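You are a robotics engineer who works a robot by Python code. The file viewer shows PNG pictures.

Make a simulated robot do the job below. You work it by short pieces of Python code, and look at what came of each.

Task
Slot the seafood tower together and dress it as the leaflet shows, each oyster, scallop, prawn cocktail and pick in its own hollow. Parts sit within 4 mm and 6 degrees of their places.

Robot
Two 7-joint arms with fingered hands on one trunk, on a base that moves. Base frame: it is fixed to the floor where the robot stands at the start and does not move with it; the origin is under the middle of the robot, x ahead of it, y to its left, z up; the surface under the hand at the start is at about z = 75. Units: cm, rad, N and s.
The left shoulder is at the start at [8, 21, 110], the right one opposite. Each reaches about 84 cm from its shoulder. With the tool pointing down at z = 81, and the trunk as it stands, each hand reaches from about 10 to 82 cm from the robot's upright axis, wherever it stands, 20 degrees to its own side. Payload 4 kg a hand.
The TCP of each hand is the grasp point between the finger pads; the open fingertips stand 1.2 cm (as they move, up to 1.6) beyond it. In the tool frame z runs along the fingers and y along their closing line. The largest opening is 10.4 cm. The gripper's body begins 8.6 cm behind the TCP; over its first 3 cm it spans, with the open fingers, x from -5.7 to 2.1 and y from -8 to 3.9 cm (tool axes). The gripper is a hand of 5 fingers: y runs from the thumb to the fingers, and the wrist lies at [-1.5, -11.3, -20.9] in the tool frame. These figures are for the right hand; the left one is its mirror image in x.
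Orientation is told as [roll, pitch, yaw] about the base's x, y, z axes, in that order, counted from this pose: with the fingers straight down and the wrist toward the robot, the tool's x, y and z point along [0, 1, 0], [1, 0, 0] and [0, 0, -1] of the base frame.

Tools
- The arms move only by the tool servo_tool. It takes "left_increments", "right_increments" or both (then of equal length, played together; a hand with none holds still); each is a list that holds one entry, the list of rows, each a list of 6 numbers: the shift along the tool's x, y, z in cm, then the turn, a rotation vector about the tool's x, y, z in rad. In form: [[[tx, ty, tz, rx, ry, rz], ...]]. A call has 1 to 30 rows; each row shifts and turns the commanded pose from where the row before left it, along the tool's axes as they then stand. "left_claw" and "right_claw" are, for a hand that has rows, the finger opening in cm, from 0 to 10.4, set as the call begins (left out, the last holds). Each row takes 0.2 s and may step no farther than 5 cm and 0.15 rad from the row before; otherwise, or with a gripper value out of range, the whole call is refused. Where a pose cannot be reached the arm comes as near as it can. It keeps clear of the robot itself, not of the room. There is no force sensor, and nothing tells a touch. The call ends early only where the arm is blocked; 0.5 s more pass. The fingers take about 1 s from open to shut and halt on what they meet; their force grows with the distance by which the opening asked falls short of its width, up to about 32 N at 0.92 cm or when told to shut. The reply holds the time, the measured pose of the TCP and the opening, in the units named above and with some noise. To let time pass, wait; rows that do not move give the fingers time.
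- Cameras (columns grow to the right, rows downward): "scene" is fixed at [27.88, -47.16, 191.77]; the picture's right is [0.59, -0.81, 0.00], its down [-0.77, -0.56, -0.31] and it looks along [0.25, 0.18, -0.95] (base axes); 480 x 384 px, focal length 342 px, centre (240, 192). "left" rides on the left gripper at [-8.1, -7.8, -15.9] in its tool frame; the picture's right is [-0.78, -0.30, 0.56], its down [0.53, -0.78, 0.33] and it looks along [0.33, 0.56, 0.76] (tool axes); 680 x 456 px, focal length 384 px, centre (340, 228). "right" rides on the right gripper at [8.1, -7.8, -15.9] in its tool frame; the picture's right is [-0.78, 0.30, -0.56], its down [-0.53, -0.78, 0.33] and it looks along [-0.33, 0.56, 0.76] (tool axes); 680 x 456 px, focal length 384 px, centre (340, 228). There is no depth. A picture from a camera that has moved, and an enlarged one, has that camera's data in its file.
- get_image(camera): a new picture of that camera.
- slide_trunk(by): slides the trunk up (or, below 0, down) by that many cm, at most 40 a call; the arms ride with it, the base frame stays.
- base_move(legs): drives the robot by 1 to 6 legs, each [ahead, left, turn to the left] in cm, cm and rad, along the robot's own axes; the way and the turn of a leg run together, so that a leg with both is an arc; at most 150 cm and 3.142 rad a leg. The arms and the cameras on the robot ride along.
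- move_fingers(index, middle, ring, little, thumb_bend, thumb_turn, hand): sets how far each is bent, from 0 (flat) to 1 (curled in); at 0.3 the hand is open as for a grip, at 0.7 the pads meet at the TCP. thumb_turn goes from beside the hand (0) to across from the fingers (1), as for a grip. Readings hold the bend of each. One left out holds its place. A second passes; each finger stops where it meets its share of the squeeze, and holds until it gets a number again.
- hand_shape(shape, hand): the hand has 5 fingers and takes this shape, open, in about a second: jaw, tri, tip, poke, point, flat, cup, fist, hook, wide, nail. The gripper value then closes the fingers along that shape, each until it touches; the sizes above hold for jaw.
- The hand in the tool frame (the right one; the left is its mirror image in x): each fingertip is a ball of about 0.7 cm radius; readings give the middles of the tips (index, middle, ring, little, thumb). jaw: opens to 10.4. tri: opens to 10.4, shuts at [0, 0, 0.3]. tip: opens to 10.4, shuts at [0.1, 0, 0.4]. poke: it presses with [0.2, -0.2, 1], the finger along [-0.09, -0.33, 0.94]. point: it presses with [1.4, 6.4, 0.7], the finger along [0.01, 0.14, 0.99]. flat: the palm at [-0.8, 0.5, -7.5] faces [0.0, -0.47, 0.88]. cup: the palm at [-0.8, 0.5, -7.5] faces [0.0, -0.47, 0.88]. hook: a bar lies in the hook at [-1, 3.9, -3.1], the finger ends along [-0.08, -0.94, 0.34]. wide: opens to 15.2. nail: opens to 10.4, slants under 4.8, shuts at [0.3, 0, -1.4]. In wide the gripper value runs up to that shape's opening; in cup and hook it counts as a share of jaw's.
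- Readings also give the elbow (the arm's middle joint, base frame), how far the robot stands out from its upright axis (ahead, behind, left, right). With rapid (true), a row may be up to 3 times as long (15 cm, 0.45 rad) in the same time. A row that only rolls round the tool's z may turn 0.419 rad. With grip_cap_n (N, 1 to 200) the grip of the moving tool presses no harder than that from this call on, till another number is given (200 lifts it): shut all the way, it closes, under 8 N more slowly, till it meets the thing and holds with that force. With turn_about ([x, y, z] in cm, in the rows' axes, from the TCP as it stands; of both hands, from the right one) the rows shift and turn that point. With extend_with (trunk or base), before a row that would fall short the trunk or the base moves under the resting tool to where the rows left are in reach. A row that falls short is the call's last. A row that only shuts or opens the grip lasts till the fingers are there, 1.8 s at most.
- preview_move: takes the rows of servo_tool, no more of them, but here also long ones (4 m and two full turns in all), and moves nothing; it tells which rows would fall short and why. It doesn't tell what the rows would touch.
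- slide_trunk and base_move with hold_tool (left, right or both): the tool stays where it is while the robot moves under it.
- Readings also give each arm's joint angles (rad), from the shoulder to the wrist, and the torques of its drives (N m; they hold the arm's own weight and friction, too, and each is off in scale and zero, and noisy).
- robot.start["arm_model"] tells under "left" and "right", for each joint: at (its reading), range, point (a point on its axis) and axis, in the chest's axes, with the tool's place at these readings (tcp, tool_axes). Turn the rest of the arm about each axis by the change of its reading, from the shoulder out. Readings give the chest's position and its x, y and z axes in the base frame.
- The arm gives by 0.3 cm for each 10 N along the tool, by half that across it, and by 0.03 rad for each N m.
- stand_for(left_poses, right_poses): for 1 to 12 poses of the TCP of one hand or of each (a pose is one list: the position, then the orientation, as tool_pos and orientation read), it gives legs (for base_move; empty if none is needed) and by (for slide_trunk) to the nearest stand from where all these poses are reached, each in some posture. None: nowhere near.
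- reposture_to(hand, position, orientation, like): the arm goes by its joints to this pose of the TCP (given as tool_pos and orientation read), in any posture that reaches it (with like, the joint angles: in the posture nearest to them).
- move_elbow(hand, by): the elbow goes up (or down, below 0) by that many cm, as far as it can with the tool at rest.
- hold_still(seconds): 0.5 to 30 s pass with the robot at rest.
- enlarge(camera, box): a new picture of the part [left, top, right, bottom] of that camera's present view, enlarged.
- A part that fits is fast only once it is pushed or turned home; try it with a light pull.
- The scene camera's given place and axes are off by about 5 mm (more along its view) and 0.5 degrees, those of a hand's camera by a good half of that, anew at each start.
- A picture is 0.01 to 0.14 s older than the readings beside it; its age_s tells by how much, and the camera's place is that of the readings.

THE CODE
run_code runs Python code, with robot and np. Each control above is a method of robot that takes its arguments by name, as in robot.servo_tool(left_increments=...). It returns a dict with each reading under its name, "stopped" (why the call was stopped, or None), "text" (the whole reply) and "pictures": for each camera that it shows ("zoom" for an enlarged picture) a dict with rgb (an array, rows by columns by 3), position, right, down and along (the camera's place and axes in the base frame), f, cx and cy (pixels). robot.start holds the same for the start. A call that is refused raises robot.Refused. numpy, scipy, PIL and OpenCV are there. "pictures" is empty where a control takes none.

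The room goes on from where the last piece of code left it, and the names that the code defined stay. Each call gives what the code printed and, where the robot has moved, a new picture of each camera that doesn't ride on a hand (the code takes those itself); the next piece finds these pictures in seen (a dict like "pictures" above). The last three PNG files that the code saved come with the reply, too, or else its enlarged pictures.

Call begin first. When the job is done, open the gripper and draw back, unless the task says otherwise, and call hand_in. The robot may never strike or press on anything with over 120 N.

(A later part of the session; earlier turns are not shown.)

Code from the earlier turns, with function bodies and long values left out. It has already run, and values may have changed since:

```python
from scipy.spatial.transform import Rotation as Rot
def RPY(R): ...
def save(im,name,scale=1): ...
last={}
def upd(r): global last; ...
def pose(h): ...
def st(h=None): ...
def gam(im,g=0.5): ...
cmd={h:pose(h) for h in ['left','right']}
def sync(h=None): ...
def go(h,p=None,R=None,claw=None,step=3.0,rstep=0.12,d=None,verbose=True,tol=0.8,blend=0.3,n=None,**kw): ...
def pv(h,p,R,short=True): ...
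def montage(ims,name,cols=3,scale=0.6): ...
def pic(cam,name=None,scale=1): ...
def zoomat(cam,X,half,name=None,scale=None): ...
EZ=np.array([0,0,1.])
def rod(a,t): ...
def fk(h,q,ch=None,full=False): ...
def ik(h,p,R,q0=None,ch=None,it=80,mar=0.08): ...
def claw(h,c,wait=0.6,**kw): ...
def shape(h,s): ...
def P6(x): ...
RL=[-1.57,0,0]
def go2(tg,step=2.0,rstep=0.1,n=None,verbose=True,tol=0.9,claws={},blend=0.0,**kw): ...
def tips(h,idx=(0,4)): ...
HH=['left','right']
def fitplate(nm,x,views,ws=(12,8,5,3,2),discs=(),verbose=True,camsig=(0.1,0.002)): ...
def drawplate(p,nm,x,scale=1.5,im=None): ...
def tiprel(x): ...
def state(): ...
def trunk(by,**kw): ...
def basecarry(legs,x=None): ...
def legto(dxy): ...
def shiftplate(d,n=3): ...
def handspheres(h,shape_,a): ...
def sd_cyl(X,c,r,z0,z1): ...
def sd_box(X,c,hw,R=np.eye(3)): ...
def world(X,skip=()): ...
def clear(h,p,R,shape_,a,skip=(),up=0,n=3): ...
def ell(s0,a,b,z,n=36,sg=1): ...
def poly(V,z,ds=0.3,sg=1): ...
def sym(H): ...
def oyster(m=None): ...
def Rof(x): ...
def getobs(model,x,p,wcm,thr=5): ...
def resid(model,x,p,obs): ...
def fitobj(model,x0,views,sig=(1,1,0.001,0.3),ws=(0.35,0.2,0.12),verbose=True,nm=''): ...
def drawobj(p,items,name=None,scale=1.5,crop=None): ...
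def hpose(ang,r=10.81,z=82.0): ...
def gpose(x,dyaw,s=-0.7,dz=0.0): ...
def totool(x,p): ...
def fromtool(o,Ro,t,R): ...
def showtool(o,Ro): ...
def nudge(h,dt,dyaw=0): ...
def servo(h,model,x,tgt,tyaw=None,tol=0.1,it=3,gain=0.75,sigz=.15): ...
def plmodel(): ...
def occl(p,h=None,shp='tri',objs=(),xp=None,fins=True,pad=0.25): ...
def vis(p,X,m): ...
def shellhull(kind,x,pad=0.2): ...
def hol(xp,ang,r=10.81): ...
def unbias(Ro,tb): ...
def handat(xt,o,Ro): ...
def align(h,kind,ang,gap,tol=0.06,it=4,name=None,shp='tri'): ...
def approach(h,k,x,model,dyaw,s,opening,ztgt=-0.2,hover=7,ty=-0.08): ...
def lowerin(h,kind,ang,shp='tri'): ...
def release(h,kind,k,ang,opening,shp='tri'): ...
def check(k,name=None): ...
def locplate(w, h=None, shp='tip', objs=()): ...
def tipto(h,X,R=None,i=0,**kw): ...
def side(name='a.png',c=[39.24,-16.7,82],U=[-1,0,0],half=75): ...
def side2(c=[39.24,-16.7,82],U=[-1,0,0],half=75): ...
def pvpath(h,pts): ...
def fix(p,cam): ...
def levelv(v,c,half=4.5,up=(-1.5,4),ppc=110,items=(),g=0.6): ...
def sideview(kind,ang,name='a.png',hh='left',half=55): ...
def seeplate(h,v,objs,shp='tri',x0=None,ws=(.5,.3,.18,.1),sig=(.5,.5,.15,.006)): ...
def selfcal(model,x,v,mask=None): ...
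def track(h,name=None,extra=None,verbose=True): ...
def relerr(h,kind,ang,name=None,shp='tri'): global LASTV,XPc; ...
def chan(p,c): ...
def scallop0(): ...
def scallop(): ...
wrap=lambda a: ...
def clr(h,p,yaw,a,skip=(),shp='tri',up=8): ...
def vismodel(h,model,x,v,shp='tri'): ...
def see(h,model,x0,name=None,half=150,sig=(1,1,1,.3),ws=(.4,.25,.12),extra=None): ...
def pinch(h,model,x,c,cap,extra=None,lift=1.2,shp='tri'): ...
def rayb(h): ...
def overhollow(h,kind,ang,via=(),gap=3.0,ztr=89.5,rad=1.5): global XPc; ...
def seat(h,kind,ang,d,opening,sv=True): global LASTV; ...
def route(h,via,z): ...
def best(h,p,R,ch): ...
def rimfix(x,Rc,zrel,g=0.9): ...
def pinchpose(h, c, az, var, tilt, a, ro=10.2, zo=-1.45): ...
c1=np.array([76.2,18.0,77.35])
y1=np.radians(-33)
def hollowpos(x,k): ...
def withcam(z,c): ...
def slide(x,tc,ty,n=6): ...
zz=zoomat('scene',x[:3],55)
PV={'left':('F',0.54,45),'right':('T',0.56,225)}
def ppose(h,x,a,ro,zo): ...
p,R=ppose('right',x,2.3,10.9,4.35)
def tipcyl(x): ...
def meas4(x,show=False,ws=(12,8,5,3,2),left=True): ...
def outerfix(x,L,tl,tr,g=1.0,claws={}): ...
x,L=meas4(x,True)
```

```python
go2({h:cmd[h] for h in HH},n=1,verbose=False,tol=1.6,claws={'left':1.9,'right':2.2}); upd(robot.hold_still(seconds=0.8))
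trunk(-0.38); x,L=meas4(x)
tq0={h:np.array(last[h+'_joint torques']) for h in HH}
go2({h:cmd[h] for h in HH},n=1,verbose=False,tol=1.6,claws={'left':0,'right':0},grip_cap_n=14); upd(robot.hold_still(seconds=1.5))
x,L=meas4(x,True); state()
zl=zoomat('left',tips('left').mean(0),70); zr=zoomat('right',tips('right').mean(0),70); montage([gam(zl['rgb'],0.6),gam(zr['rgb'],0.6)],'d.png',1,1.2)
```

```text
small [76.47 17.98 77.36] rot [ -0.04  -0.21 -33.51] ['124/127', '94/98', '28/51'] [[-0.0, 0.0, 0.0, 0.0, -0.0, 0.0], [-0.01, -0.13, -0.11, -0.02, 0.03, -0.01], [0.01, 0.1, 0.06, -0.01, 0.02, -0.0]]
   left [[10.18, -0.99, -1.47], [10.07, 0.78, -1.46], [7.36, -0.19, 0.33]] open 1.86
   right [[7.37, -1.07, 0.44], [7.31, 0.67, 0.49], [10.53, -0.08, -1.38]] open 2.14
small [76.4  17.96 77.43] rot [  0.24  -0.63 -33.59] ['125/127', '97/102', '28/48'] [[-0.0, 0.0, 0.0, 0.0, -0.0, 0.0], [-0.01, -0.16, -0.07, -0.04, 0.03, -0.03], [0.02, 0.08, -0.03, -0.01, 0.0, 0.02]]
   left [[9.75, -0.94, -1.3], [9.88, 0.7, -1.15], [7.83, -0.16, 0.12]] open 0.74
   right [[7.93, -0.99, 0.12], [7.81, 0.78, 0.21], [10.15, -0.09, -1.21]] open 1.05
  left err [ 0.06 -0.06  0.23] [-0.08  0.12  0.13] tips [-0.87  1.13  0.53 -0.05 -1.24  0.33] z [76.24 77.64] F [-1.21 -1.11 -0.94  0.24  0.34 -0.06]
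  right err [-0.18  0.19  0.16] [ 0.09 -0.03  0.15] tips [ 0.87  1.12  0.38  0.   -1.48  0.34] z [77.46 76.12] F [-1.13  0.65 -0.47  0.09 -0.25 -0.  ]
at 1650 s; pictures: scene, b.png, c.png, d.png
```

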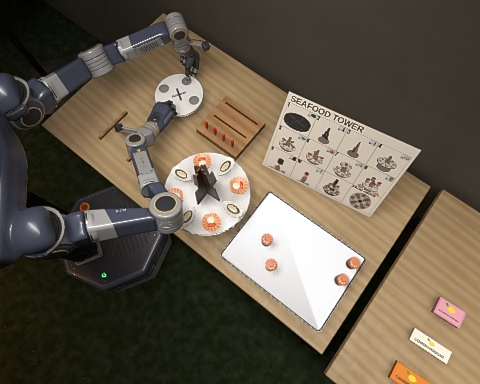

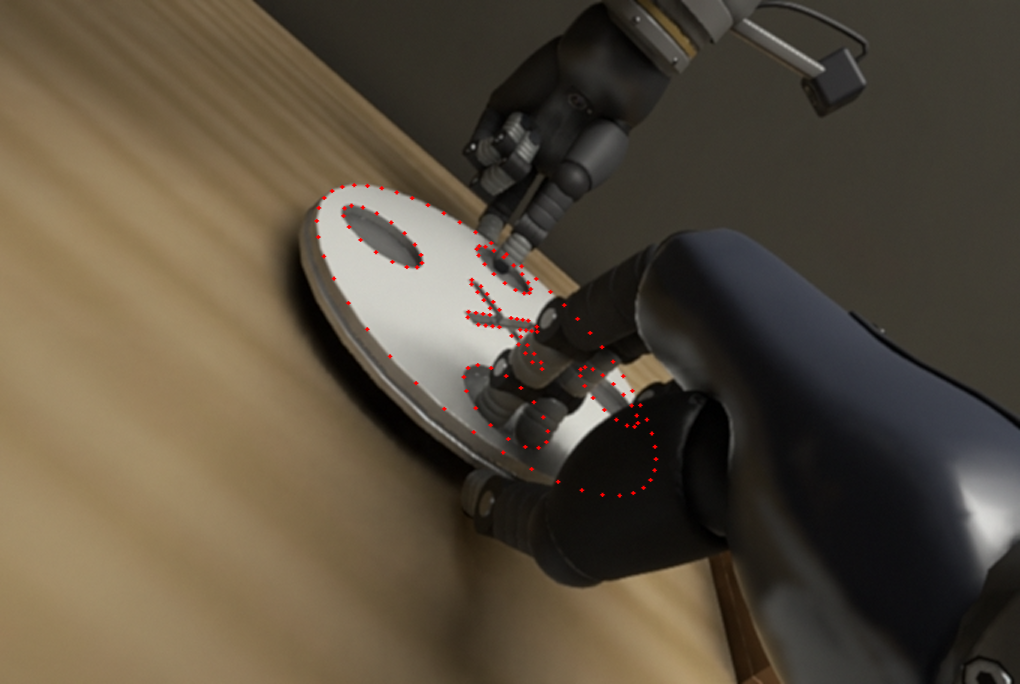

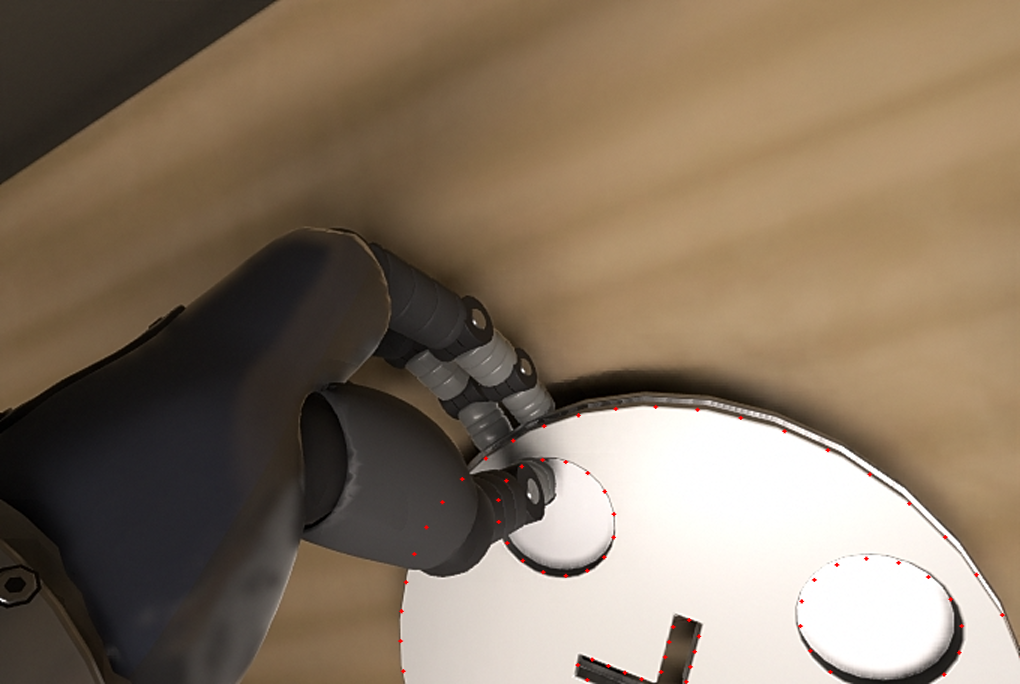

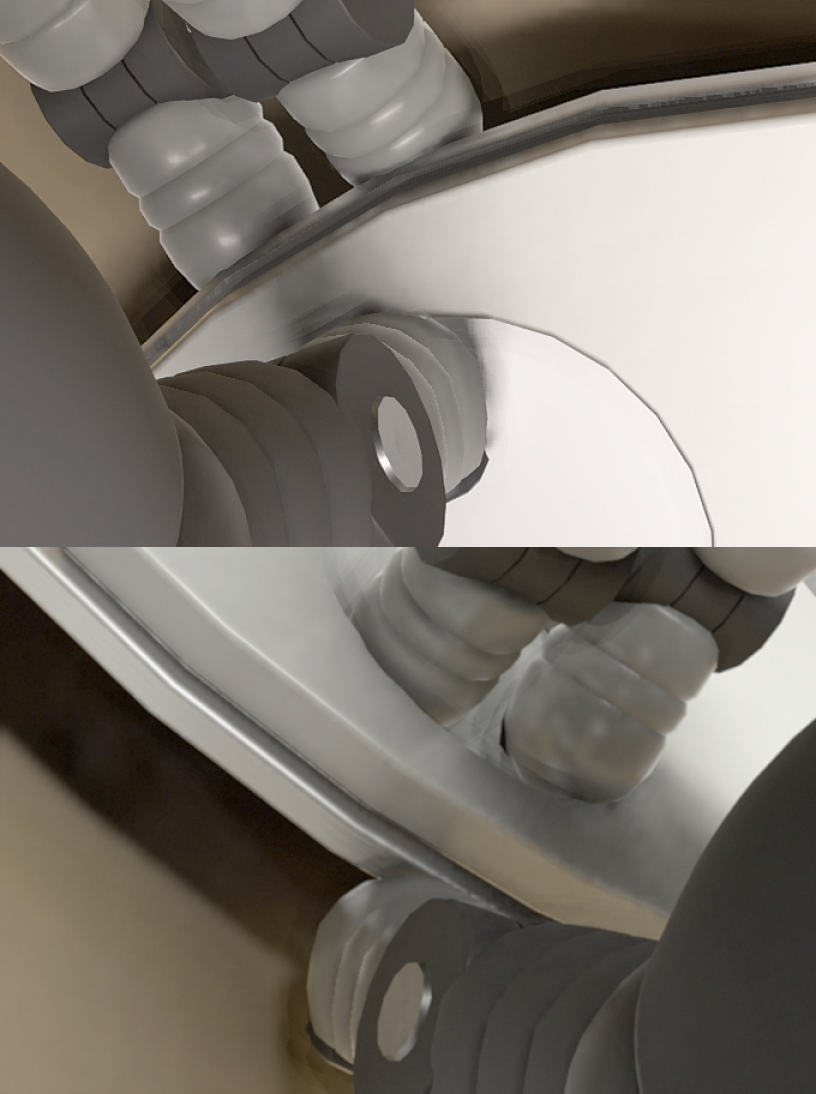

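```python
def inhand(x):
    t,Q=P6(x); p,R=pose('right'); return R.T@(t-p), R.T@Q
def frominhand(a):
    p,R=pose('right'); return np.r_[p+R@a[0],Rot.from_matrix(R@a[1]).as_rotvec()]
def pl(show=False):
    global IH
    x,L=meas4(frominhand(IH),show); IH=inhand(x); return x
IH=inhand(x)
trunk(1.0); upd(robot.hold_still(seconds=0.6)); x=pl(); state()
for i in range(3): trunk(1.2); trunk(-1.2)
x=pl()
basecarry(legto([-1.5,1.5])); basecarry(legto([1.5,-1.5])); x=pl()
upd(robot.hold_still(seconds=10)); x=pl(True); state()
```

```text
small [76.42 17.98 78.21] rot [  0.71  -1.39 -33.46] ['125/128', '99/103', '28/50'] [[-0.0, 0.0, 0.0, 0.0, -0.0, 0.0], [-0.02, -0.05, -0.12, -0.04, 0.04, 0.01], [0.06, -0.07, 0.02, -0.01, 0.02, 0.03]]
   left [[9.79, -0.85, -1.29], [9.85, 0.85, -1.26], [7.97, 0.09, -0.03]] open 0.76
   right [[8.0, -0.99, 0.22], [7.85, 0.87, 0.32], [10.15, 0.01, -0.91]] open 1.15
  left err [0.03 0.12 0.04] [0.01 0.14 0.07] tips [-0.93  1.13  0.38  0.05 -1.07  0.3 ] z [77.18 78.39] F [-4.3   0.02  1.45 -0.13 -0.4   0.07]
  right err [-0.18  0.1  -0.06] [-0.08  0.05  0.12] tips [ 0.96  1.08  0.39 -0.02 -1.36  0.26] z [78.21 77.03] F [ 0.69  0.66  4.7   0.09 -0.4  -0.12]
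small [76.64 18.13 77.74] rot [  3.43  -5.74 -34.83] ['126/127', '100/100', '37/59'] [[-0.0, -0.0, -0.0, -0.0, 0.0, -0.0], [-0.04, -0.02, -0.09, -0.03, 0.04, 0.01], [0.07, 0.09, 0.1, -0.01, 0.02, -0.02]]
   left [[9.27, -0.98, -1.6], [9.2, 0.89, -1.45], [7.75, -0.1, -0.11]] open 0.74
   right [[8.88, -0.57, 1.18], [8.7, 1.21, 1.27], [9.24, 0.38, 1.22]] open 0.01
base [14.57 26.68 -0.55] moved [-1.66  1.6  -0.05]
base [16.   25.3  -0.55] moved [ 1.37 -1.54  0.03]
small [76.2  18.78 77.68] rot [  4.46  -6.22 -38.96] ['116/125', '105/108', '44/60'] [[-0.0, -0.0, -0.0, -0.0, 0.0, 0.0], [0.01, -0.05, -0.02, -0.02, 0.03, -0.01], [0.12, 0.09, 0.05, -0.03, 0.0, -0.0]]
   left [[9.27, -0.9, -1.47], [9.05, 0.91, -1.39], [7.77, -0.18, 0.04]] open 0.74
   right [[8.69, 0.72, 1.25], [8.44, 2.46, 1.29], [9.03, 1.66, 1.25]] open 0.01
small [76.17 18.78 77.68] rot [  4.43  -6.25 -38.69] ['119/125', '106/108', '43/59'] [[-0.0, -0.0, -0.0, -0.0, 0.0, 0.0], [0.01, -0.05, -0.02, -0.02, 0.02, -0.01], [0.12, 0.09, 0.05, -0.02, 0.0, -0.0]]
   left [[9.17, -0.8, -1.45], [9.09, 0.87, -1.41], [7.8, -0.21, 0.03]] open 0.66
   right [[8.66, 0.69, 1.25], [8.42, 2.42, 1.29], [9.01, 1.63, 1.25]] open 0.01
  left err [-0.08 -0.05  0.23] [-0.48  1.74 -0.07] tips [-0.78  0.82  0.42 -0.02 -1.12  0.15] z [77.46 78.74] F [-5.56  1.94 -1.28 -0.47 -1.61  0.21]
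  right err [-0.04  0.04 -0.05] [-0.08  0.05  0.17] tips [ 0.87  0.26  0.35 -0.03 -0.12  0.14] z [77.8  77.78] F [-1.55  0.33  2.4   0.04 -0.25 -0.11]
at 1671 s; pictures: scene, a.png, b.png, c.png
```

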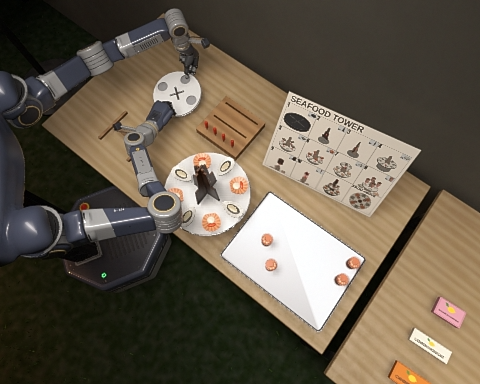

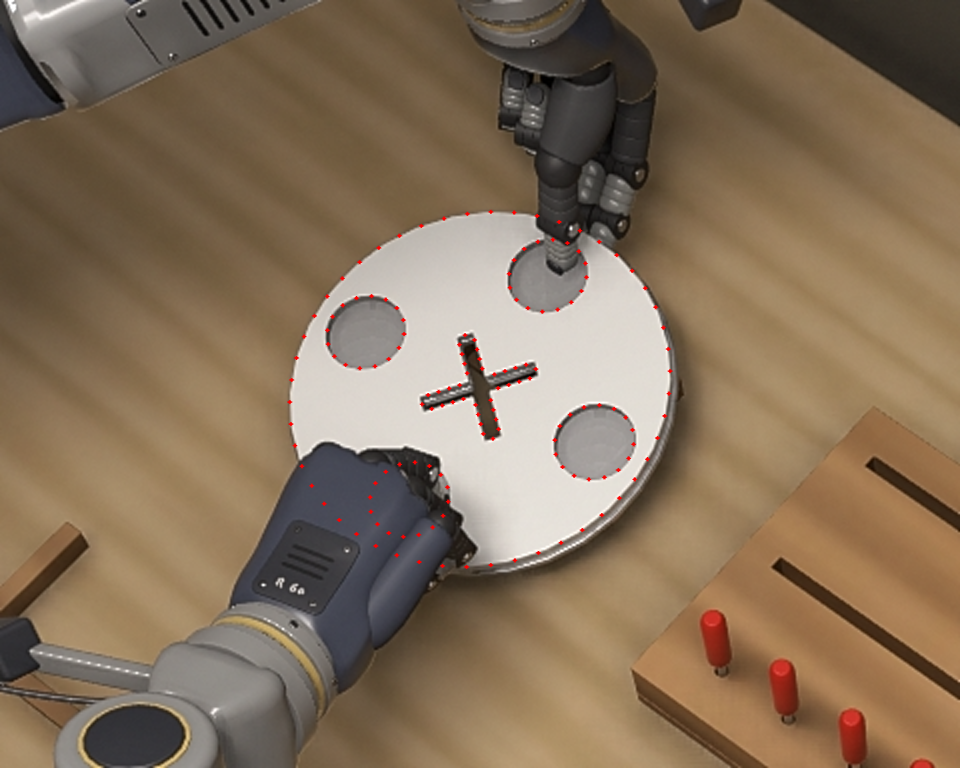

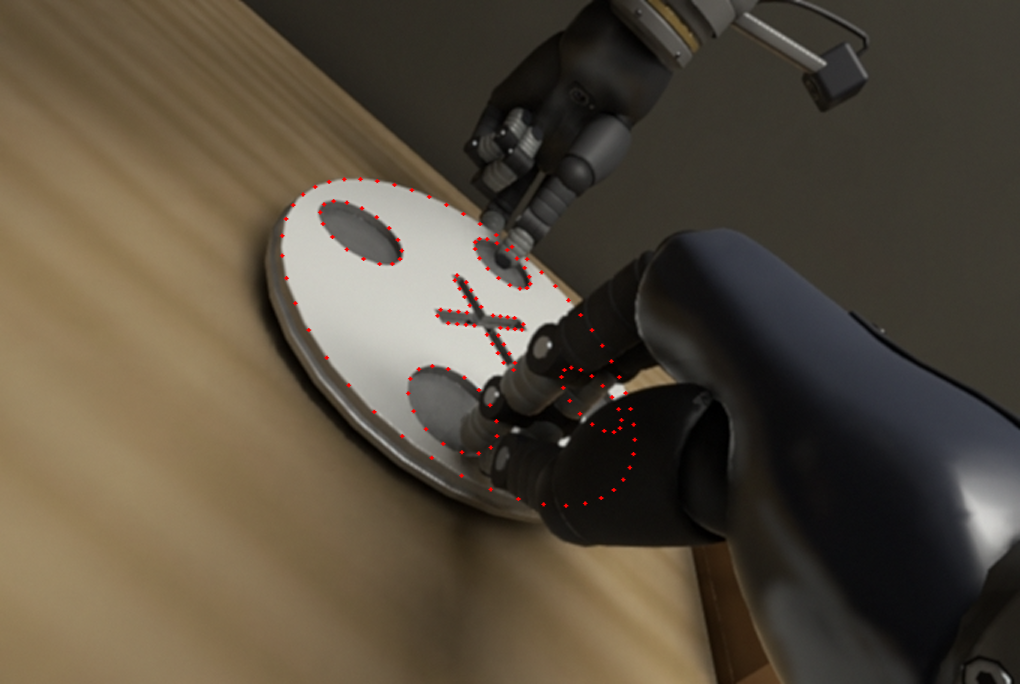

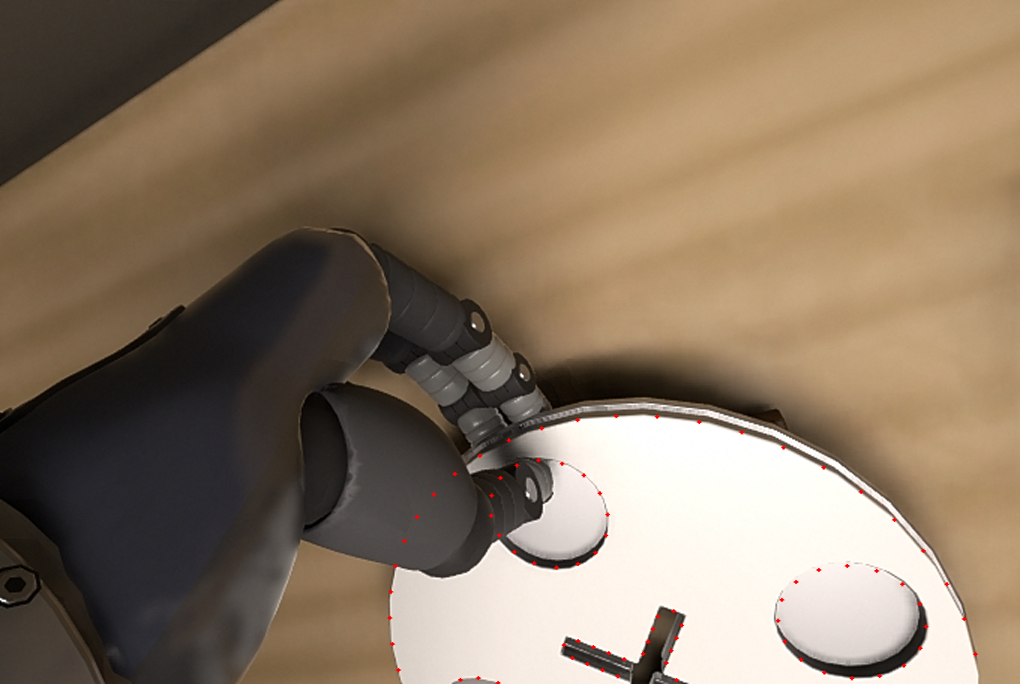

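```python
go('right',d=[0,0,3.5],claw=0); claw('right',3.6,0.5)
trunk(-0.85); claw('left',2.4,0.8)
x,L=meas4(np.array([76.2,18.7,77.38,0,0,np.radians(-38.7)]),True,ws=(20,12,8,5,3,2))
def armclear(h,q=None,ch=None):
    t,R,pts,axs=fk(h,last[h+'_joint angles'] if q is None else q,ch,True); S=[]
    for A,B,r0,r1 in [(pts[1],pts[3],7,6.5),(pts[3],pts[5],6,5.5)]:
        for f in np.linspace(0,1,12): S.append([*(A+f*(B-A)),r0+f*(r1-r0)])
    S=np.array(S); return sorted([(round(float((v-S[:,3]).min()),1),k) for k,v in world(S[:,:3],('small',)).items()])[:3]
for tilt in (0.7,0.8,0.9):
    p,R=pinchpose('right',x,x[5]+np.radians(225),'T',tilt,1.4,9.7,-1.6); q=ik('right',p,R)
    print(tilt,clear('right',p,R,'tri',1.4,skip=('small',)),q[1].round(4),q[0].round(2),armclear('right',q[0]))
```

```text
right at [67.41 16.15 81.44] err [ 0.03  0.01 -0.07] rerr [-0.03  0.06  0.21] open 0.01
right open 3.64 [0.56, 0.56, 0.95, 0.96, 0.56, 1.0] [[0.89, 2.57, 0.36], [-0.87, 2.54, 0.45], [-2.49, -0.78, -5.47], [-3.61, -0.86, -6.21], [0.0, -2.61, 0.32]]
left open 2.54 [0.61, 0.61, 0.95, 0.96, 0.6, 1.0] [[-0.75, 1.94, 0.41], [0.9, 1.83, 0.41], [2.48, -0.71, -5.53], [3.59, -0.9, -6.18], [-0.02, -2.07, 0.33]]
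small [76.25 18.72 77.38] rot [ -0.    -0.18 -38.62] ['117/121', '123/126', '33/53'] [[-0.0, -0.0, -0.0, -0.0, 0.0, 0.0], [-0.04, 0.04, 0.02, -0.03, 0.01, 0.01], [0.12, 0.0, 0.01, -0.01, 0.01, 0.02]]
   left [[10.23, -0.59, -1.38], [9.98, 1.04, -1.32], [6.83, -0.19, 0.84]] open 2.54
   right [[6.69, 0.55, 4.17], [6.49, 2.3, 4.08], [11.0, 1.89, 1.48]] open 3.64
0.7 [(-0.25, 'table'), (4.07, 'cap'), (9.8, 'rack')] 0.0 [ 0.06  0.76 -1.43  1.58 -0.4  -0.82  1.21] [(-1.8, 'cap'), (-0.7, 'table'), (1.4, 'big')]
0.8 [(-0.25, 'table'), (2.6, 'cap'), (9.81, 'rack')] 0.0 [ 0.09  0.66 -1.42  1.57 -0.63 -0.73  1.29] [(-3.2, 'cap'), (-2.6, 'table'), (3.2, 'big')]
0.9 [(-0.25, 'table'), (1.66, 'cap'), (9.83, 'rack')] 0.0 [ 0.11  0.56 -1.4   1.54 -0.89 -0.65  1.43] [(-4.2, 'table'), (-3.4, 'cap'), (5.0, 'big')]
at 1676 s; pictures: scene, a.png, b.png, c.png
```

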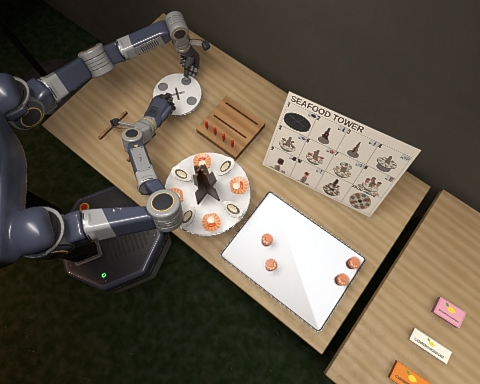

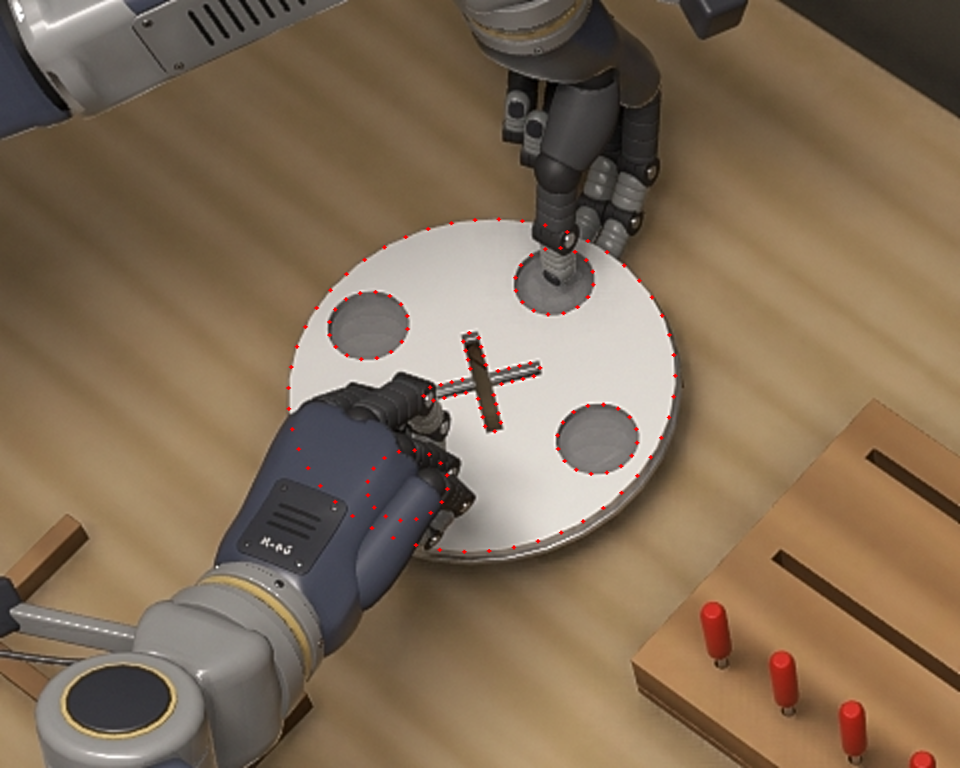

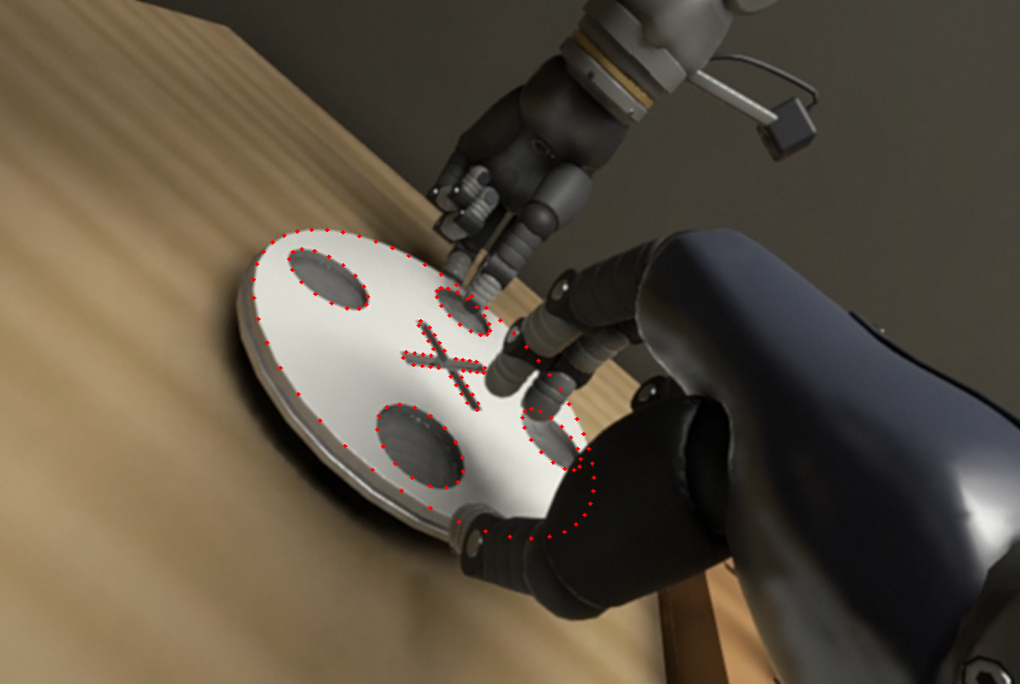

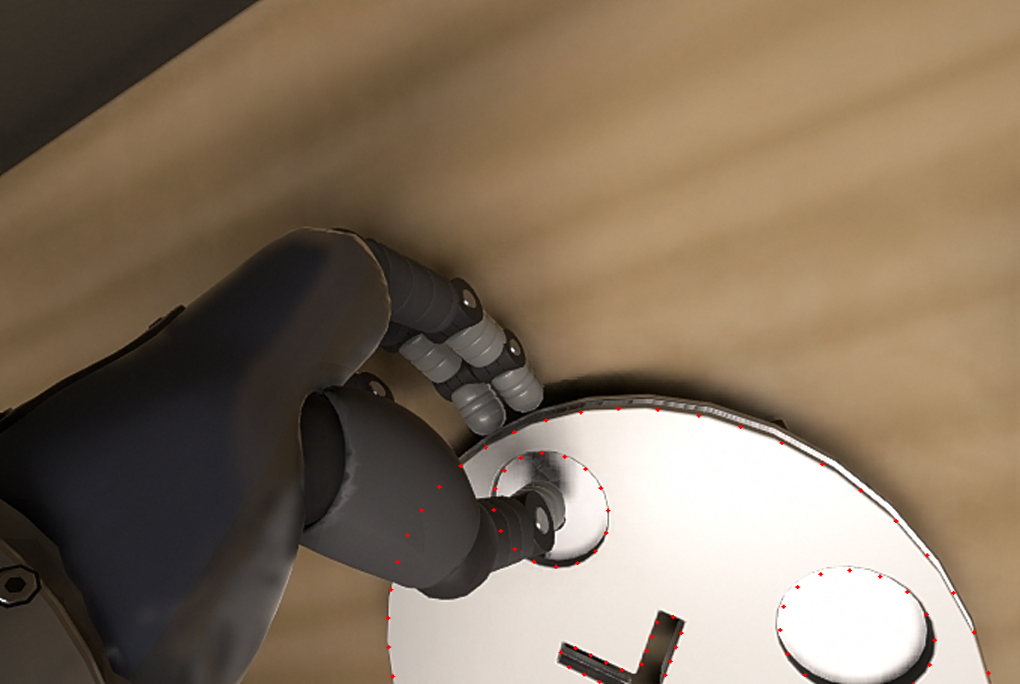

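```python
import inspect
st()
print(x)
```

```text
left pos [84.94, 19.71, 77.41] rpy [-0.002, 0.564, 0.208] open 2.54 q [0.508, 1.332, -0.951, 0.696, 0.874, -1.691, 0.803] elb [62.58, 39.79, 94.81]
right pos [67.52, 16.06, 80.49] rpy [-0.001, -0.557, 0.216] open 3.64 q [0.079, 1.477, -1.868, 1.653, 0.112, -0.796, 1.618] elb [34.65, -15.84, 100.61]
[76.25 18.72 77.38 -0.   -0.   -0.67]
at 1676 s; pictures: none, as the robot has not moved
```

```python
x,L=meas4(x,True); print(x,L)
print(PV)
print(last['text'])
```

```text
small [76.25 18.72 77.38] rot [ -0.01  -0.18 -38.63] ['117/121', '123/125', '32/52'] [[-0.0, -0.0, -0.0, -0.0, 0.0, 0.0], [-0.04, 0.04, 0.02, -0.03, 0.01, 0.01], [0.12, -0.0, 0.01, -0.0, 0.01, 0.02]]
   left [[10.23, -0.59, -1.38], [9.98, 1.04, -1.32], [6.84, -0.19, 0.84]] open 2.54
   right [[6.69, 0.56, 4.17], [6.49, 2.3, 4.08], [11.0, 1.9, 1.47]] open 3.64
[76.25 18.72 77.38 -0.   -0.   -0.67] {'left': array([[10.23, -0.59, -1.38],
       [ 9.98,  1.04, -1.32],
       [ 6.84, -0.19,  0.84]]), 'right': array([[ 6.69,  0.56,  4.17],
       [ 6.49,  2.3 ,  4.08],
       [11.  ,  1.9 ,  1.47]])}
{'left': ('F', 0.54, 45), 'right': ('T', 0.56, 225)}
time_s: 1676.5
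left_tool_pos: [84.94, 19.71, 77.41]
left_orientation: [-0.002, 0.564, 0.208]
left_opening: 2.54
left_shape: tri
left_bend: [0.61, 0.61, 0.95, 0.96, 0.6, 1.0]
left_fingertips: [[-0.75, 1.94, 0.41], [0.9, 1.83, 0.41], [2.48, -0.71, -5.53], [3.59, -0.9, -6.18], [-0.02, -2.07, 0.33]]
left_joint angles: [0.508, 1.332, -0.951, 0.696, 0.874, -1.691, 0.803]
left_joint torques: [-2.32, 17.69, 1.06, 2.82, -0.15, 0.3, -0.27]
left_elbow: [62.58, 39.79, 94.81]
right_tool_pos: [67.52, 16.06, 80.49]
right_orientation: [-0.001, -0.557, 0.216]
right_opening: 3.64
right_shape: tri
right_bend: [0.56, 0.56, 0.95, 0.96, 0.56, 1.0]
right_fingertips: [[0.89, 2.57, 0.36], [-0.87, 2.54, 0.45], [-2.49, -0.78, -5.47], [-3.61, -0.86, -6.21], [0.0, -2.61, 0.32]]
right_joint angles: [0.079, 1.477, -1.868, 1.653, 0.112, -0.796, 1.618]
right_joint torques: [1.04, 12.02, 5.57, 1.18, -1.06, 0.1, -0.07]
right_elbow: [34.65, -15.84, 100.61]
trunk travel left (down, up): [-40.5, 43.5]
robot x, y, heading: [16.0, 25.3, -0.551]
stands out: [69.0, 27.0, 44.0, 31.1]
chest position: [16.24, 25.42, 103.05]
chest axes: [[0.8519, -0.5238, -0.0033], [0.5238, 0.8519, -0.001], [0.0034, -0.0009, 1.0]]
at 1676 s; pictures: a.png, b.png, c.png
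```

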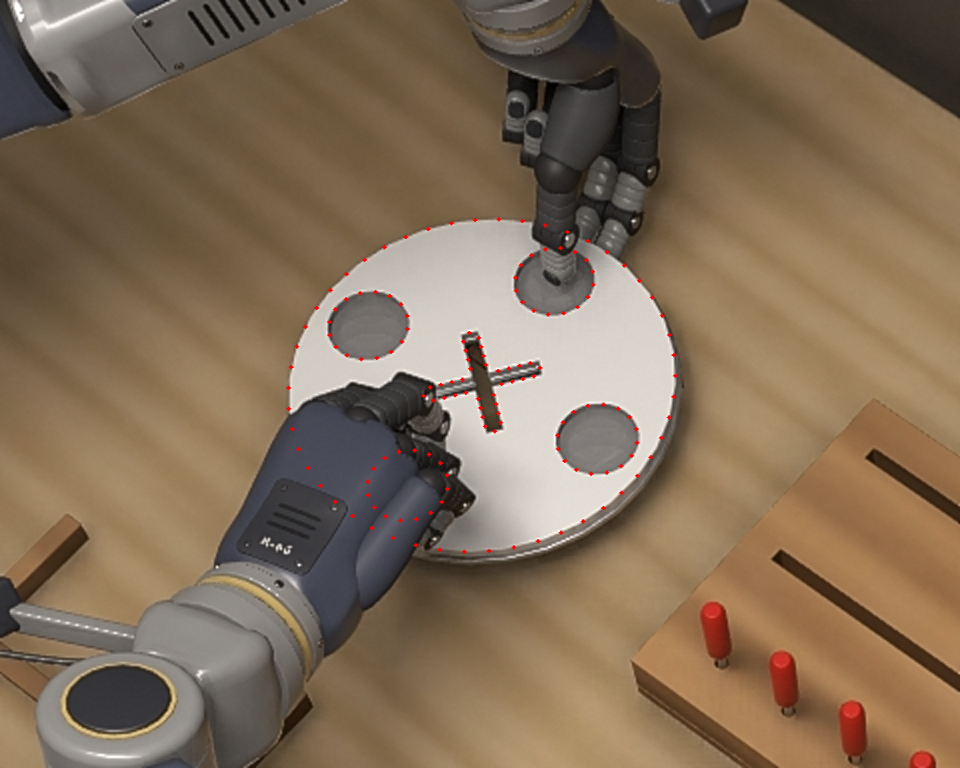

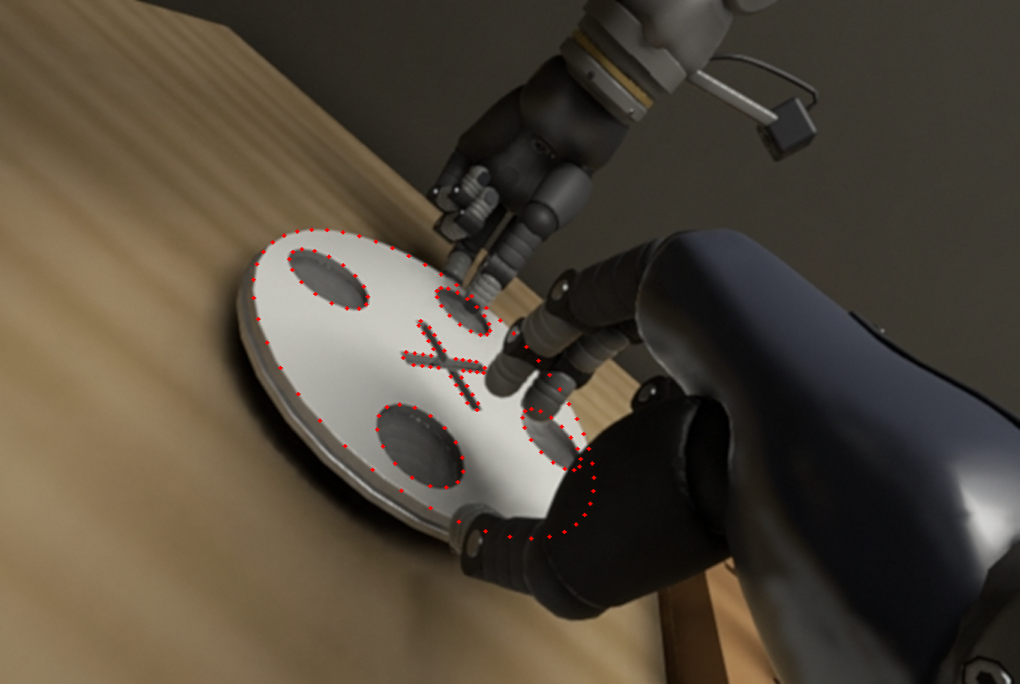

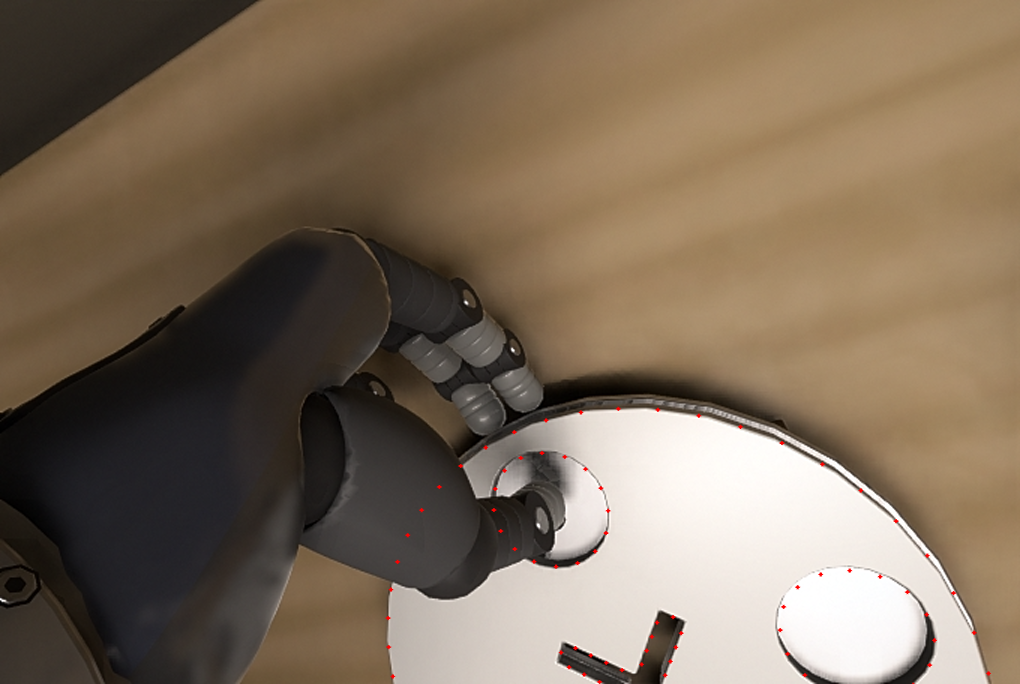

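```python
for tilt in (0.66,0.72,0.78):
    PV['right']=('T',tilt,225)
    p1,R=ppose('right',x,2.4,11.0,2.0); p2,_=ppose('right',x,2.4,11.0,-1.5); p3,_=ppose('right',x,1.45,9.5,-1.6)
    print(tilt,p1,p2,p3,RPY(R)); pvpath('right',[(p1,R),(p2,R),(p3,R)])
    print(' wrist',p3+R@np.array([-1.5,-11.3,-20.9]))
print(armclear('right'),armclear('left'))
print(robot.start['arm_model']['right'])
```

```text
0.66 [67.02 17.69 81.09] [67.02 17.69 77.59] [67.76 17.78 76.91] [-0.   -0.66  0.11]
every row is in reach
right fingertips at the last pose, as now bent (base frame): [[70.0, 19.0, 78.1], [70.2, 17.2, 78.1], [64.3, 14.9, 80.8], [63.8, 13.8, 81.2], [66.0, 17.6, 75.0]]
 wrist [46.32 13.87 86.49]
0.72 [66.91 17.68 81.19] [66.91 17.68 77.69] [67.69 17.77 76.96] [ 0.   -0.72  0.11]
every row is in reach
right fingertips at the last pose, as now bent (base frame): [[69.8, 19.0, 78.3], [70.0, 17.2, 78.3], [63.9, 14.9, 80.6], [63.5, 13.7, 81.0], [66.0, 17.6, 75.0]]
 wrist [45.72 13.81 85.23]
0.78 [66.8  17.67 81.28] [66.8  17.67 77.78] [67.62 17.76 77.02] [ 0.   -0.78  0.11]
every row is in reach
right fingertips at the last pose, as now bent (base frame): [[69.8, 19.0, 78.5], [70.0, 17.2, 78.5], [63.8, 14.9, 80.4], [63.3, 13.7, 80.8], [66.2, 17.6, 74.9]]
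 wrist [45.2  13.75 83.93]
[(5.8, 'fins'), (8.0, 'O4'), (8.0, 'S3')] [(12.9, 'table'), (24.5, 'rack'), (31.5, 'cap')]
{'at': [1.37881, 1.24425, -0.55589, 2.02214, 1.34896, -2.01271, 0.28606], 'range': [[-1.8675, 1.8675], [-1.15192, 2.16421], [-2.56563, 2.56563], [0.03491, 2.56563], [-2.86234, 2.86234], [-2.00713, 2.00713], [-3.00197, 3.00197]], 'point': [[7.72, -20.81, 7.06], [7.74, -20.82, 0.06], [9.37, -29.2, -2.81], [12.05, -48.4, -11.12], [15.37, -44.12, -2.95], [24.19, -38.88, 14.69], [28.42, -38.89, 9.11]], 'axis': [[0.0024, -0.0016, -1.0], [-0.9816, -0.1908, -0.002], [0.1815, -0.9303, -0.3189], [-0.8027, -0.3275, 0.4985], [0.4321, 0.2569, 0.8645], [0.2245, -0.959, 0.1728], [0.6047, -0.0019, -0.7964]], 'slides': [False, False, False, False, False, False, False], 'tcp': [35.61, -37.42, -6.2], 'tool_axes': [[0.0002, 1.0, -0.0023], [1.0, -0.0002, 0.0037], [0.0037, -0.0023, -1.0]]}
at 1676 s; pictures: scene
```

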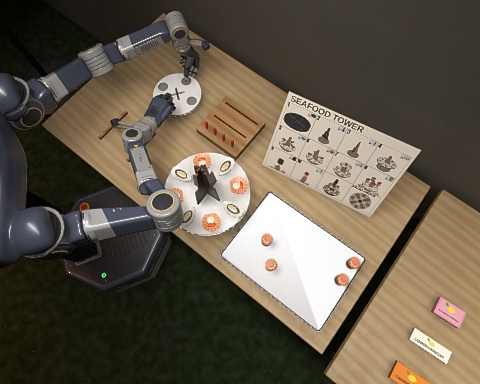

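```python
PV['right']=('T',0.76,225)
p1,R=ppose('right',x,2.4,11.0,1.8)
p0,R0=cmd['right']
for f in (0.33,0.66,1.0):
    Rf=Rot.from_rotvec(f*Rot.from_matrix(R@R0.T).as_rotvec()).as_matrix()@R0
    go('right',p0+f*(p1-p0),Rf,n=3,claw=3.2); print(armclear('right'),last['right_elbow'],last['right_joint angles'])
pL,RL=ppose('left',x,2.0,10.2,-1.35)
print(pL,cmd['left'][0],RPY(RL))
go('left',pL+[0.1,0,0.1],RL,n=4)
x,L=meas4(x,True)
```

```text
right at [67.16 16.65 80.64] err [-0.05  0.   -0.14] rerr [  1.5  -32.03  12.08] open 3.14
time_s: 1677.9
left_tool_pos: [84.94, 19.71, 77.41]
left_orientation: [-0.002, 0.564, 0.208]
left_opening: 2.54
left_shape: tri
left_bend: [0.61, 0.61, 0.95, 0.96, 0.6, 1.0]
left_fingertips: [[-0.75, 1.94, 0.41], [0.9, 1.83, 0.41], [2.48, -0.71, -5.53], [3.59, -0.9, -6.18], [-0.02, -2.07, 0.33]]
left_joint angles: [0.508, 1.332, -0.951, 0.695, 0.874, -1.691, 0.803]
left_joint torques: [-2.27, 17.71, 1.23, 2.6, -0.15, 0.31, -0.27]
left_elbow: [62.58, 39.79, 94.81]
right_tool_pos: [67.16, 16.65, 80.64]
right_orientation: [-0.006, -0.624, 0.189]
right_opening: 3.14
right_shape: tri
right_bend: [0.57, 0.58, 0.95, 0.96, 0.57, 1.0]
right_fingertips: [[0.85, 2.23, 0.39], [-0.85, 2.34, 0.37], [-2.49, -0.78, -5.47], [-3.61, -0.78, -6.18], [-0.02, -2.4, 0.19]]
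right_joint angles: [0.072, 1.403, -1.859, 1.676, -0.031, -0.885, 1.665]
right_joint torques: [0.76, 11.27, 5.47, 1.43, -1.24, -0.05, -0.03]
right_elbow: [34.8, -15.69, 98.5]
right joints allow a turn about the tool's z of: [2.618, -3.142]
trunk travel left (down, up): [-40.5, 43.5]
robot x, y, heading: [16.0, 25.3, -0.551]
stands out: [69.0, 27.0, 44.0, 30.8]
chest position: [16.23, 25.42, 103.05]
chest axes: [[0.8519, -0.5238, -0.0033], [0.5238, 0.8519, -0.001], [0.0033, -0.0009, 1.0]]
Traceback (most recent call last):
  File "code223", line 6, in <module>
    go('right',p0+f*(p1-p0),Rf,n=3,claw=3.2); print(armclear('right'),last['right_elbow'],last['right_joint angles'])
    ~~^^^^^^^^^^^^^^^^^^^^^^^^^^^^^^^^^^^^^^
  File "code14", line 26, in go
    sync(h); print(r['text']); raise Short('%s stopped=%s err=%s'%(h,r['stopped'],e))
                               ^^^^^^^^^^^^^^^^^^^^^^^^^^^^^^^^^^^^^^^^^^^^^^^^^^^^^^
Short: right stopped=None err=[-0.05  0.   -0.14]
at 1678 s; pictures: scene
```

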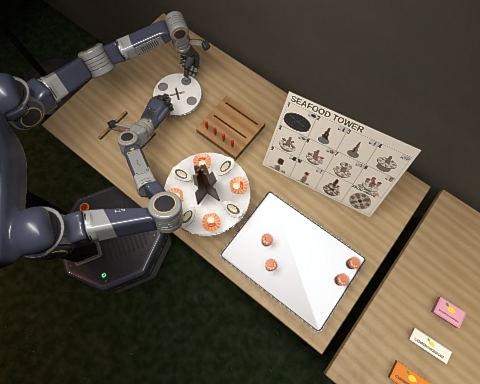

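```python
R0=np.array([[0,1,0],[1,0,0],[0,0,-1.]]); sync('right')
print(RPY(cmd['right'][1]),cmd['right'][0],armclear('right'))
pa,Ra_=cmd['right']
for f in (0.5,1.0):
    Rf=Rot.from_rotvec(f*Rot.from_matrix(R@Ra_.T).as_rotvec()).as_matrix()@Ra_
    go('right',pa+f*(p1-pa),Rf,n=3); print(armclear('right'),last['right_elbow'],last['right_joint angles'])
    if armclear('right')[0][0]<3: break
```

```text
[-0.01 -0.62  0.19] [67.16 16.65 80.64] [(5.9, 'fins'), (6.5, 'S3'), (6.8, 'cap')]
right at [67.09 17.21 80.92] err [0.09 0.05 0.07] rerr [ 0.06  0.13 -0.18] open 3.14
[(5.3, 'S3'), (5.3, 'fins'), (5.7, 'cap')] [35.0, -14.75, 96.73] [0.049, 1.34, -1.852, 1.682, -0.152, -0.972, 1.707]
right at [67.06 17.89 81.22] err [0.22 0.22 0.17] rerr [ 0.13  0.3  -0.25] open 3.14
[(4.3, 'S3'), (4.6, 'cap'), (4.7, 'fins')] [35.37, -13.51, 95.51] [0.016, 1.292, -1.859, 1.672, -0.262, -1.054, 1.763]
at 1680 s; pictures: scene
```

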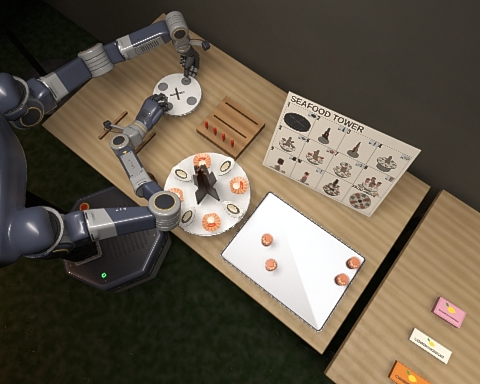

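```python
def nullscan(h,p,R,ch=None,n=8,stepq=0.08):
    q=ik(h,p,R,ch=ch,it=10)[0]
    out=[]
    for sgn in (1,-1):
        qq=q.copy(); prev=None
        for i in range(n):
            t,Rc,pts,axs=fk(h,qq,ch,True); J=np.vstack([np.cross(axs,t-pts).T/25,axs.T]); nv=np.linalg.svd(J)[2][-1]
            if prev is None: nv=nv*sgn*np.sign(nv[2])
            elif nv@prev<0: nv=-nv
            prev=nv
            if i or sgn==1: out.append((sgn*i,qq.copy(),pts[3].copy(),armclear(h,qq,ch)))
            qq=ik(h,p,R,qq+stepq*2*nv,ch,it=6)[0]
    for o in sorted(out,key=lambda o:o[0]): print(o[0],o[1],o[2],o[3])
p3,Rr=ppose('right',x,1.45,9.5,-1.6)
nullscan('right',p3,Rr,n=6)
```

```text
-5 [-0.2   1.57 -2.3   1.57 -0.19 -1.12  2.31] [ 39.57  -7.94 104.36] [(2.8, 'cap'), (3.6, 'table'), (5.4, 'fins')]
-4 [-0.15  1.5  -2.22  1.57 -0.24 -1.1   2.21] [ 38.86  -9.52 102.26] [(2.5, 'cap'), (3.6, 'table'), (4.5, 'fins')]
-3 [-0.1   1.43 -2.13  1.57 -0.28 -1.08  2.12] [ 38.   -10.86 100.  ] [(2.2, 'cap'), (3.6, 'table'), (4.5, 'fins')]
-2 [-0.05  1.36 -2.05  1.57 -0.32 -1.05  2.02] [ 36.98 -11.9   97.63] [(1.8, 'cap'), (3.6, 'table'), (4.2, 'S3')]
-1 [-0.01  1.28 -1.98  1.57 -0.36 -1.03  1.93] [ 35.83 -12.64  95.18] [(1.3, 'cap'), (2.8, 'S3'), (3.4, 'big')]
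0 [ 0.02  1.2  -1.9   1.57 -0.4  -0.99  1.83] [ 34.56 -13.05  92.7 ] [(0.8, 'cap'), (1.5, 'S3'), (2.3, 'big')]
1 [ 0.05  1.11 -1.82  1.57 -0.43 -0.96  1.73] [ 33.2  -13.13  90.24] [(0.3, 'cap'), (0.4, 'S3'), (1.1, 'big')]
2 [ 0.07  1.03 -1.75  1.57 -0.46 -0.92  1.64] [ 31.78 -12.87  87.85] [(-0.2, 'S3'), (-0.2, 'cap'), (0.1, 'O2')]
3 [ 0.08  0.94 -1.67  1.57 -0.49 -0.88  1.54] [ 30.33 -12.29  85.58] [(-0.8, 'cap'), (-0.3, 'big'), (0.1, 'S3')]
4 [ 0.09  0.86 -1.59  1.57 -0.51 -0.84  1.44] [ 28.88 -11.41  83.46] [(-1.6, 'cap'), (0.2, 'big'), (1.0, 'S3')]
5 [ 0.08  0.77 -1.5   1.57 -0.52 -0.8   1.34] [ 27.46 -10.28  81.54] [(-2.2, 'cap'), (-0.3, 'table'), (1.2, 'big')]
at 1680 s; pictures: none, as the robot has not moved
```

```python
upd(robot.move_elbow(hand='right',by=10)); print(armclear('right'),last['right_elbow'],last['right_joint angles'],pose('right')[0]-cmd['right'][0])
pL,RL=ppose('left',x,2.0,10.2,-1.35)
print(pL,cmd['left'][0],RPY(RL))
go('left',pL+[0.15,0,0.1],RL,n=4)
x,L=meas4(x,True)
```

```text
[(4.9, 'fins'), (6.0, 'cap'), (7.8, 'table')] [38.55, -10.17, 105.6] [-0.134, 1.616, -2.164, 1.672, -0.119, -1.122, 2.155] [0.28 0.17 0.02]
[84.88 19.69 77.4 ] [84.95 19.75 77.18] [0.   0.54 0.11]
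left at [85.11 19.62 77.68] err [ 0.08 -0.07  0.18] rerr [-0.26  1.01  0.03] open 2.54
small [76.29 18.76 77.32] rot [  0.03  -0.18 -38.59] ['131/132', '122/125', '38/57'] [[0.0, 0.0, 0.0, 0.0, -0.0, -0.0], [-0.09, -0.1, -0.1, -0.04, 0.05, -0.01], [0.05, 0.06, 0.04, -0.0, 0.01, 0.01]]
   left [[10.29, -0.88, -1.04], [10.2, 0.77, -0.99], [6.94, -0.15, 1.16]] open 2.54
   right [[7.26, -1.04, 5.01], [7.2, 0.67, 5.09], [10.78, -0.19, 1.98]] open 3.14
at 1682 s; pictures: scene, a.png, b.png, c.png
```

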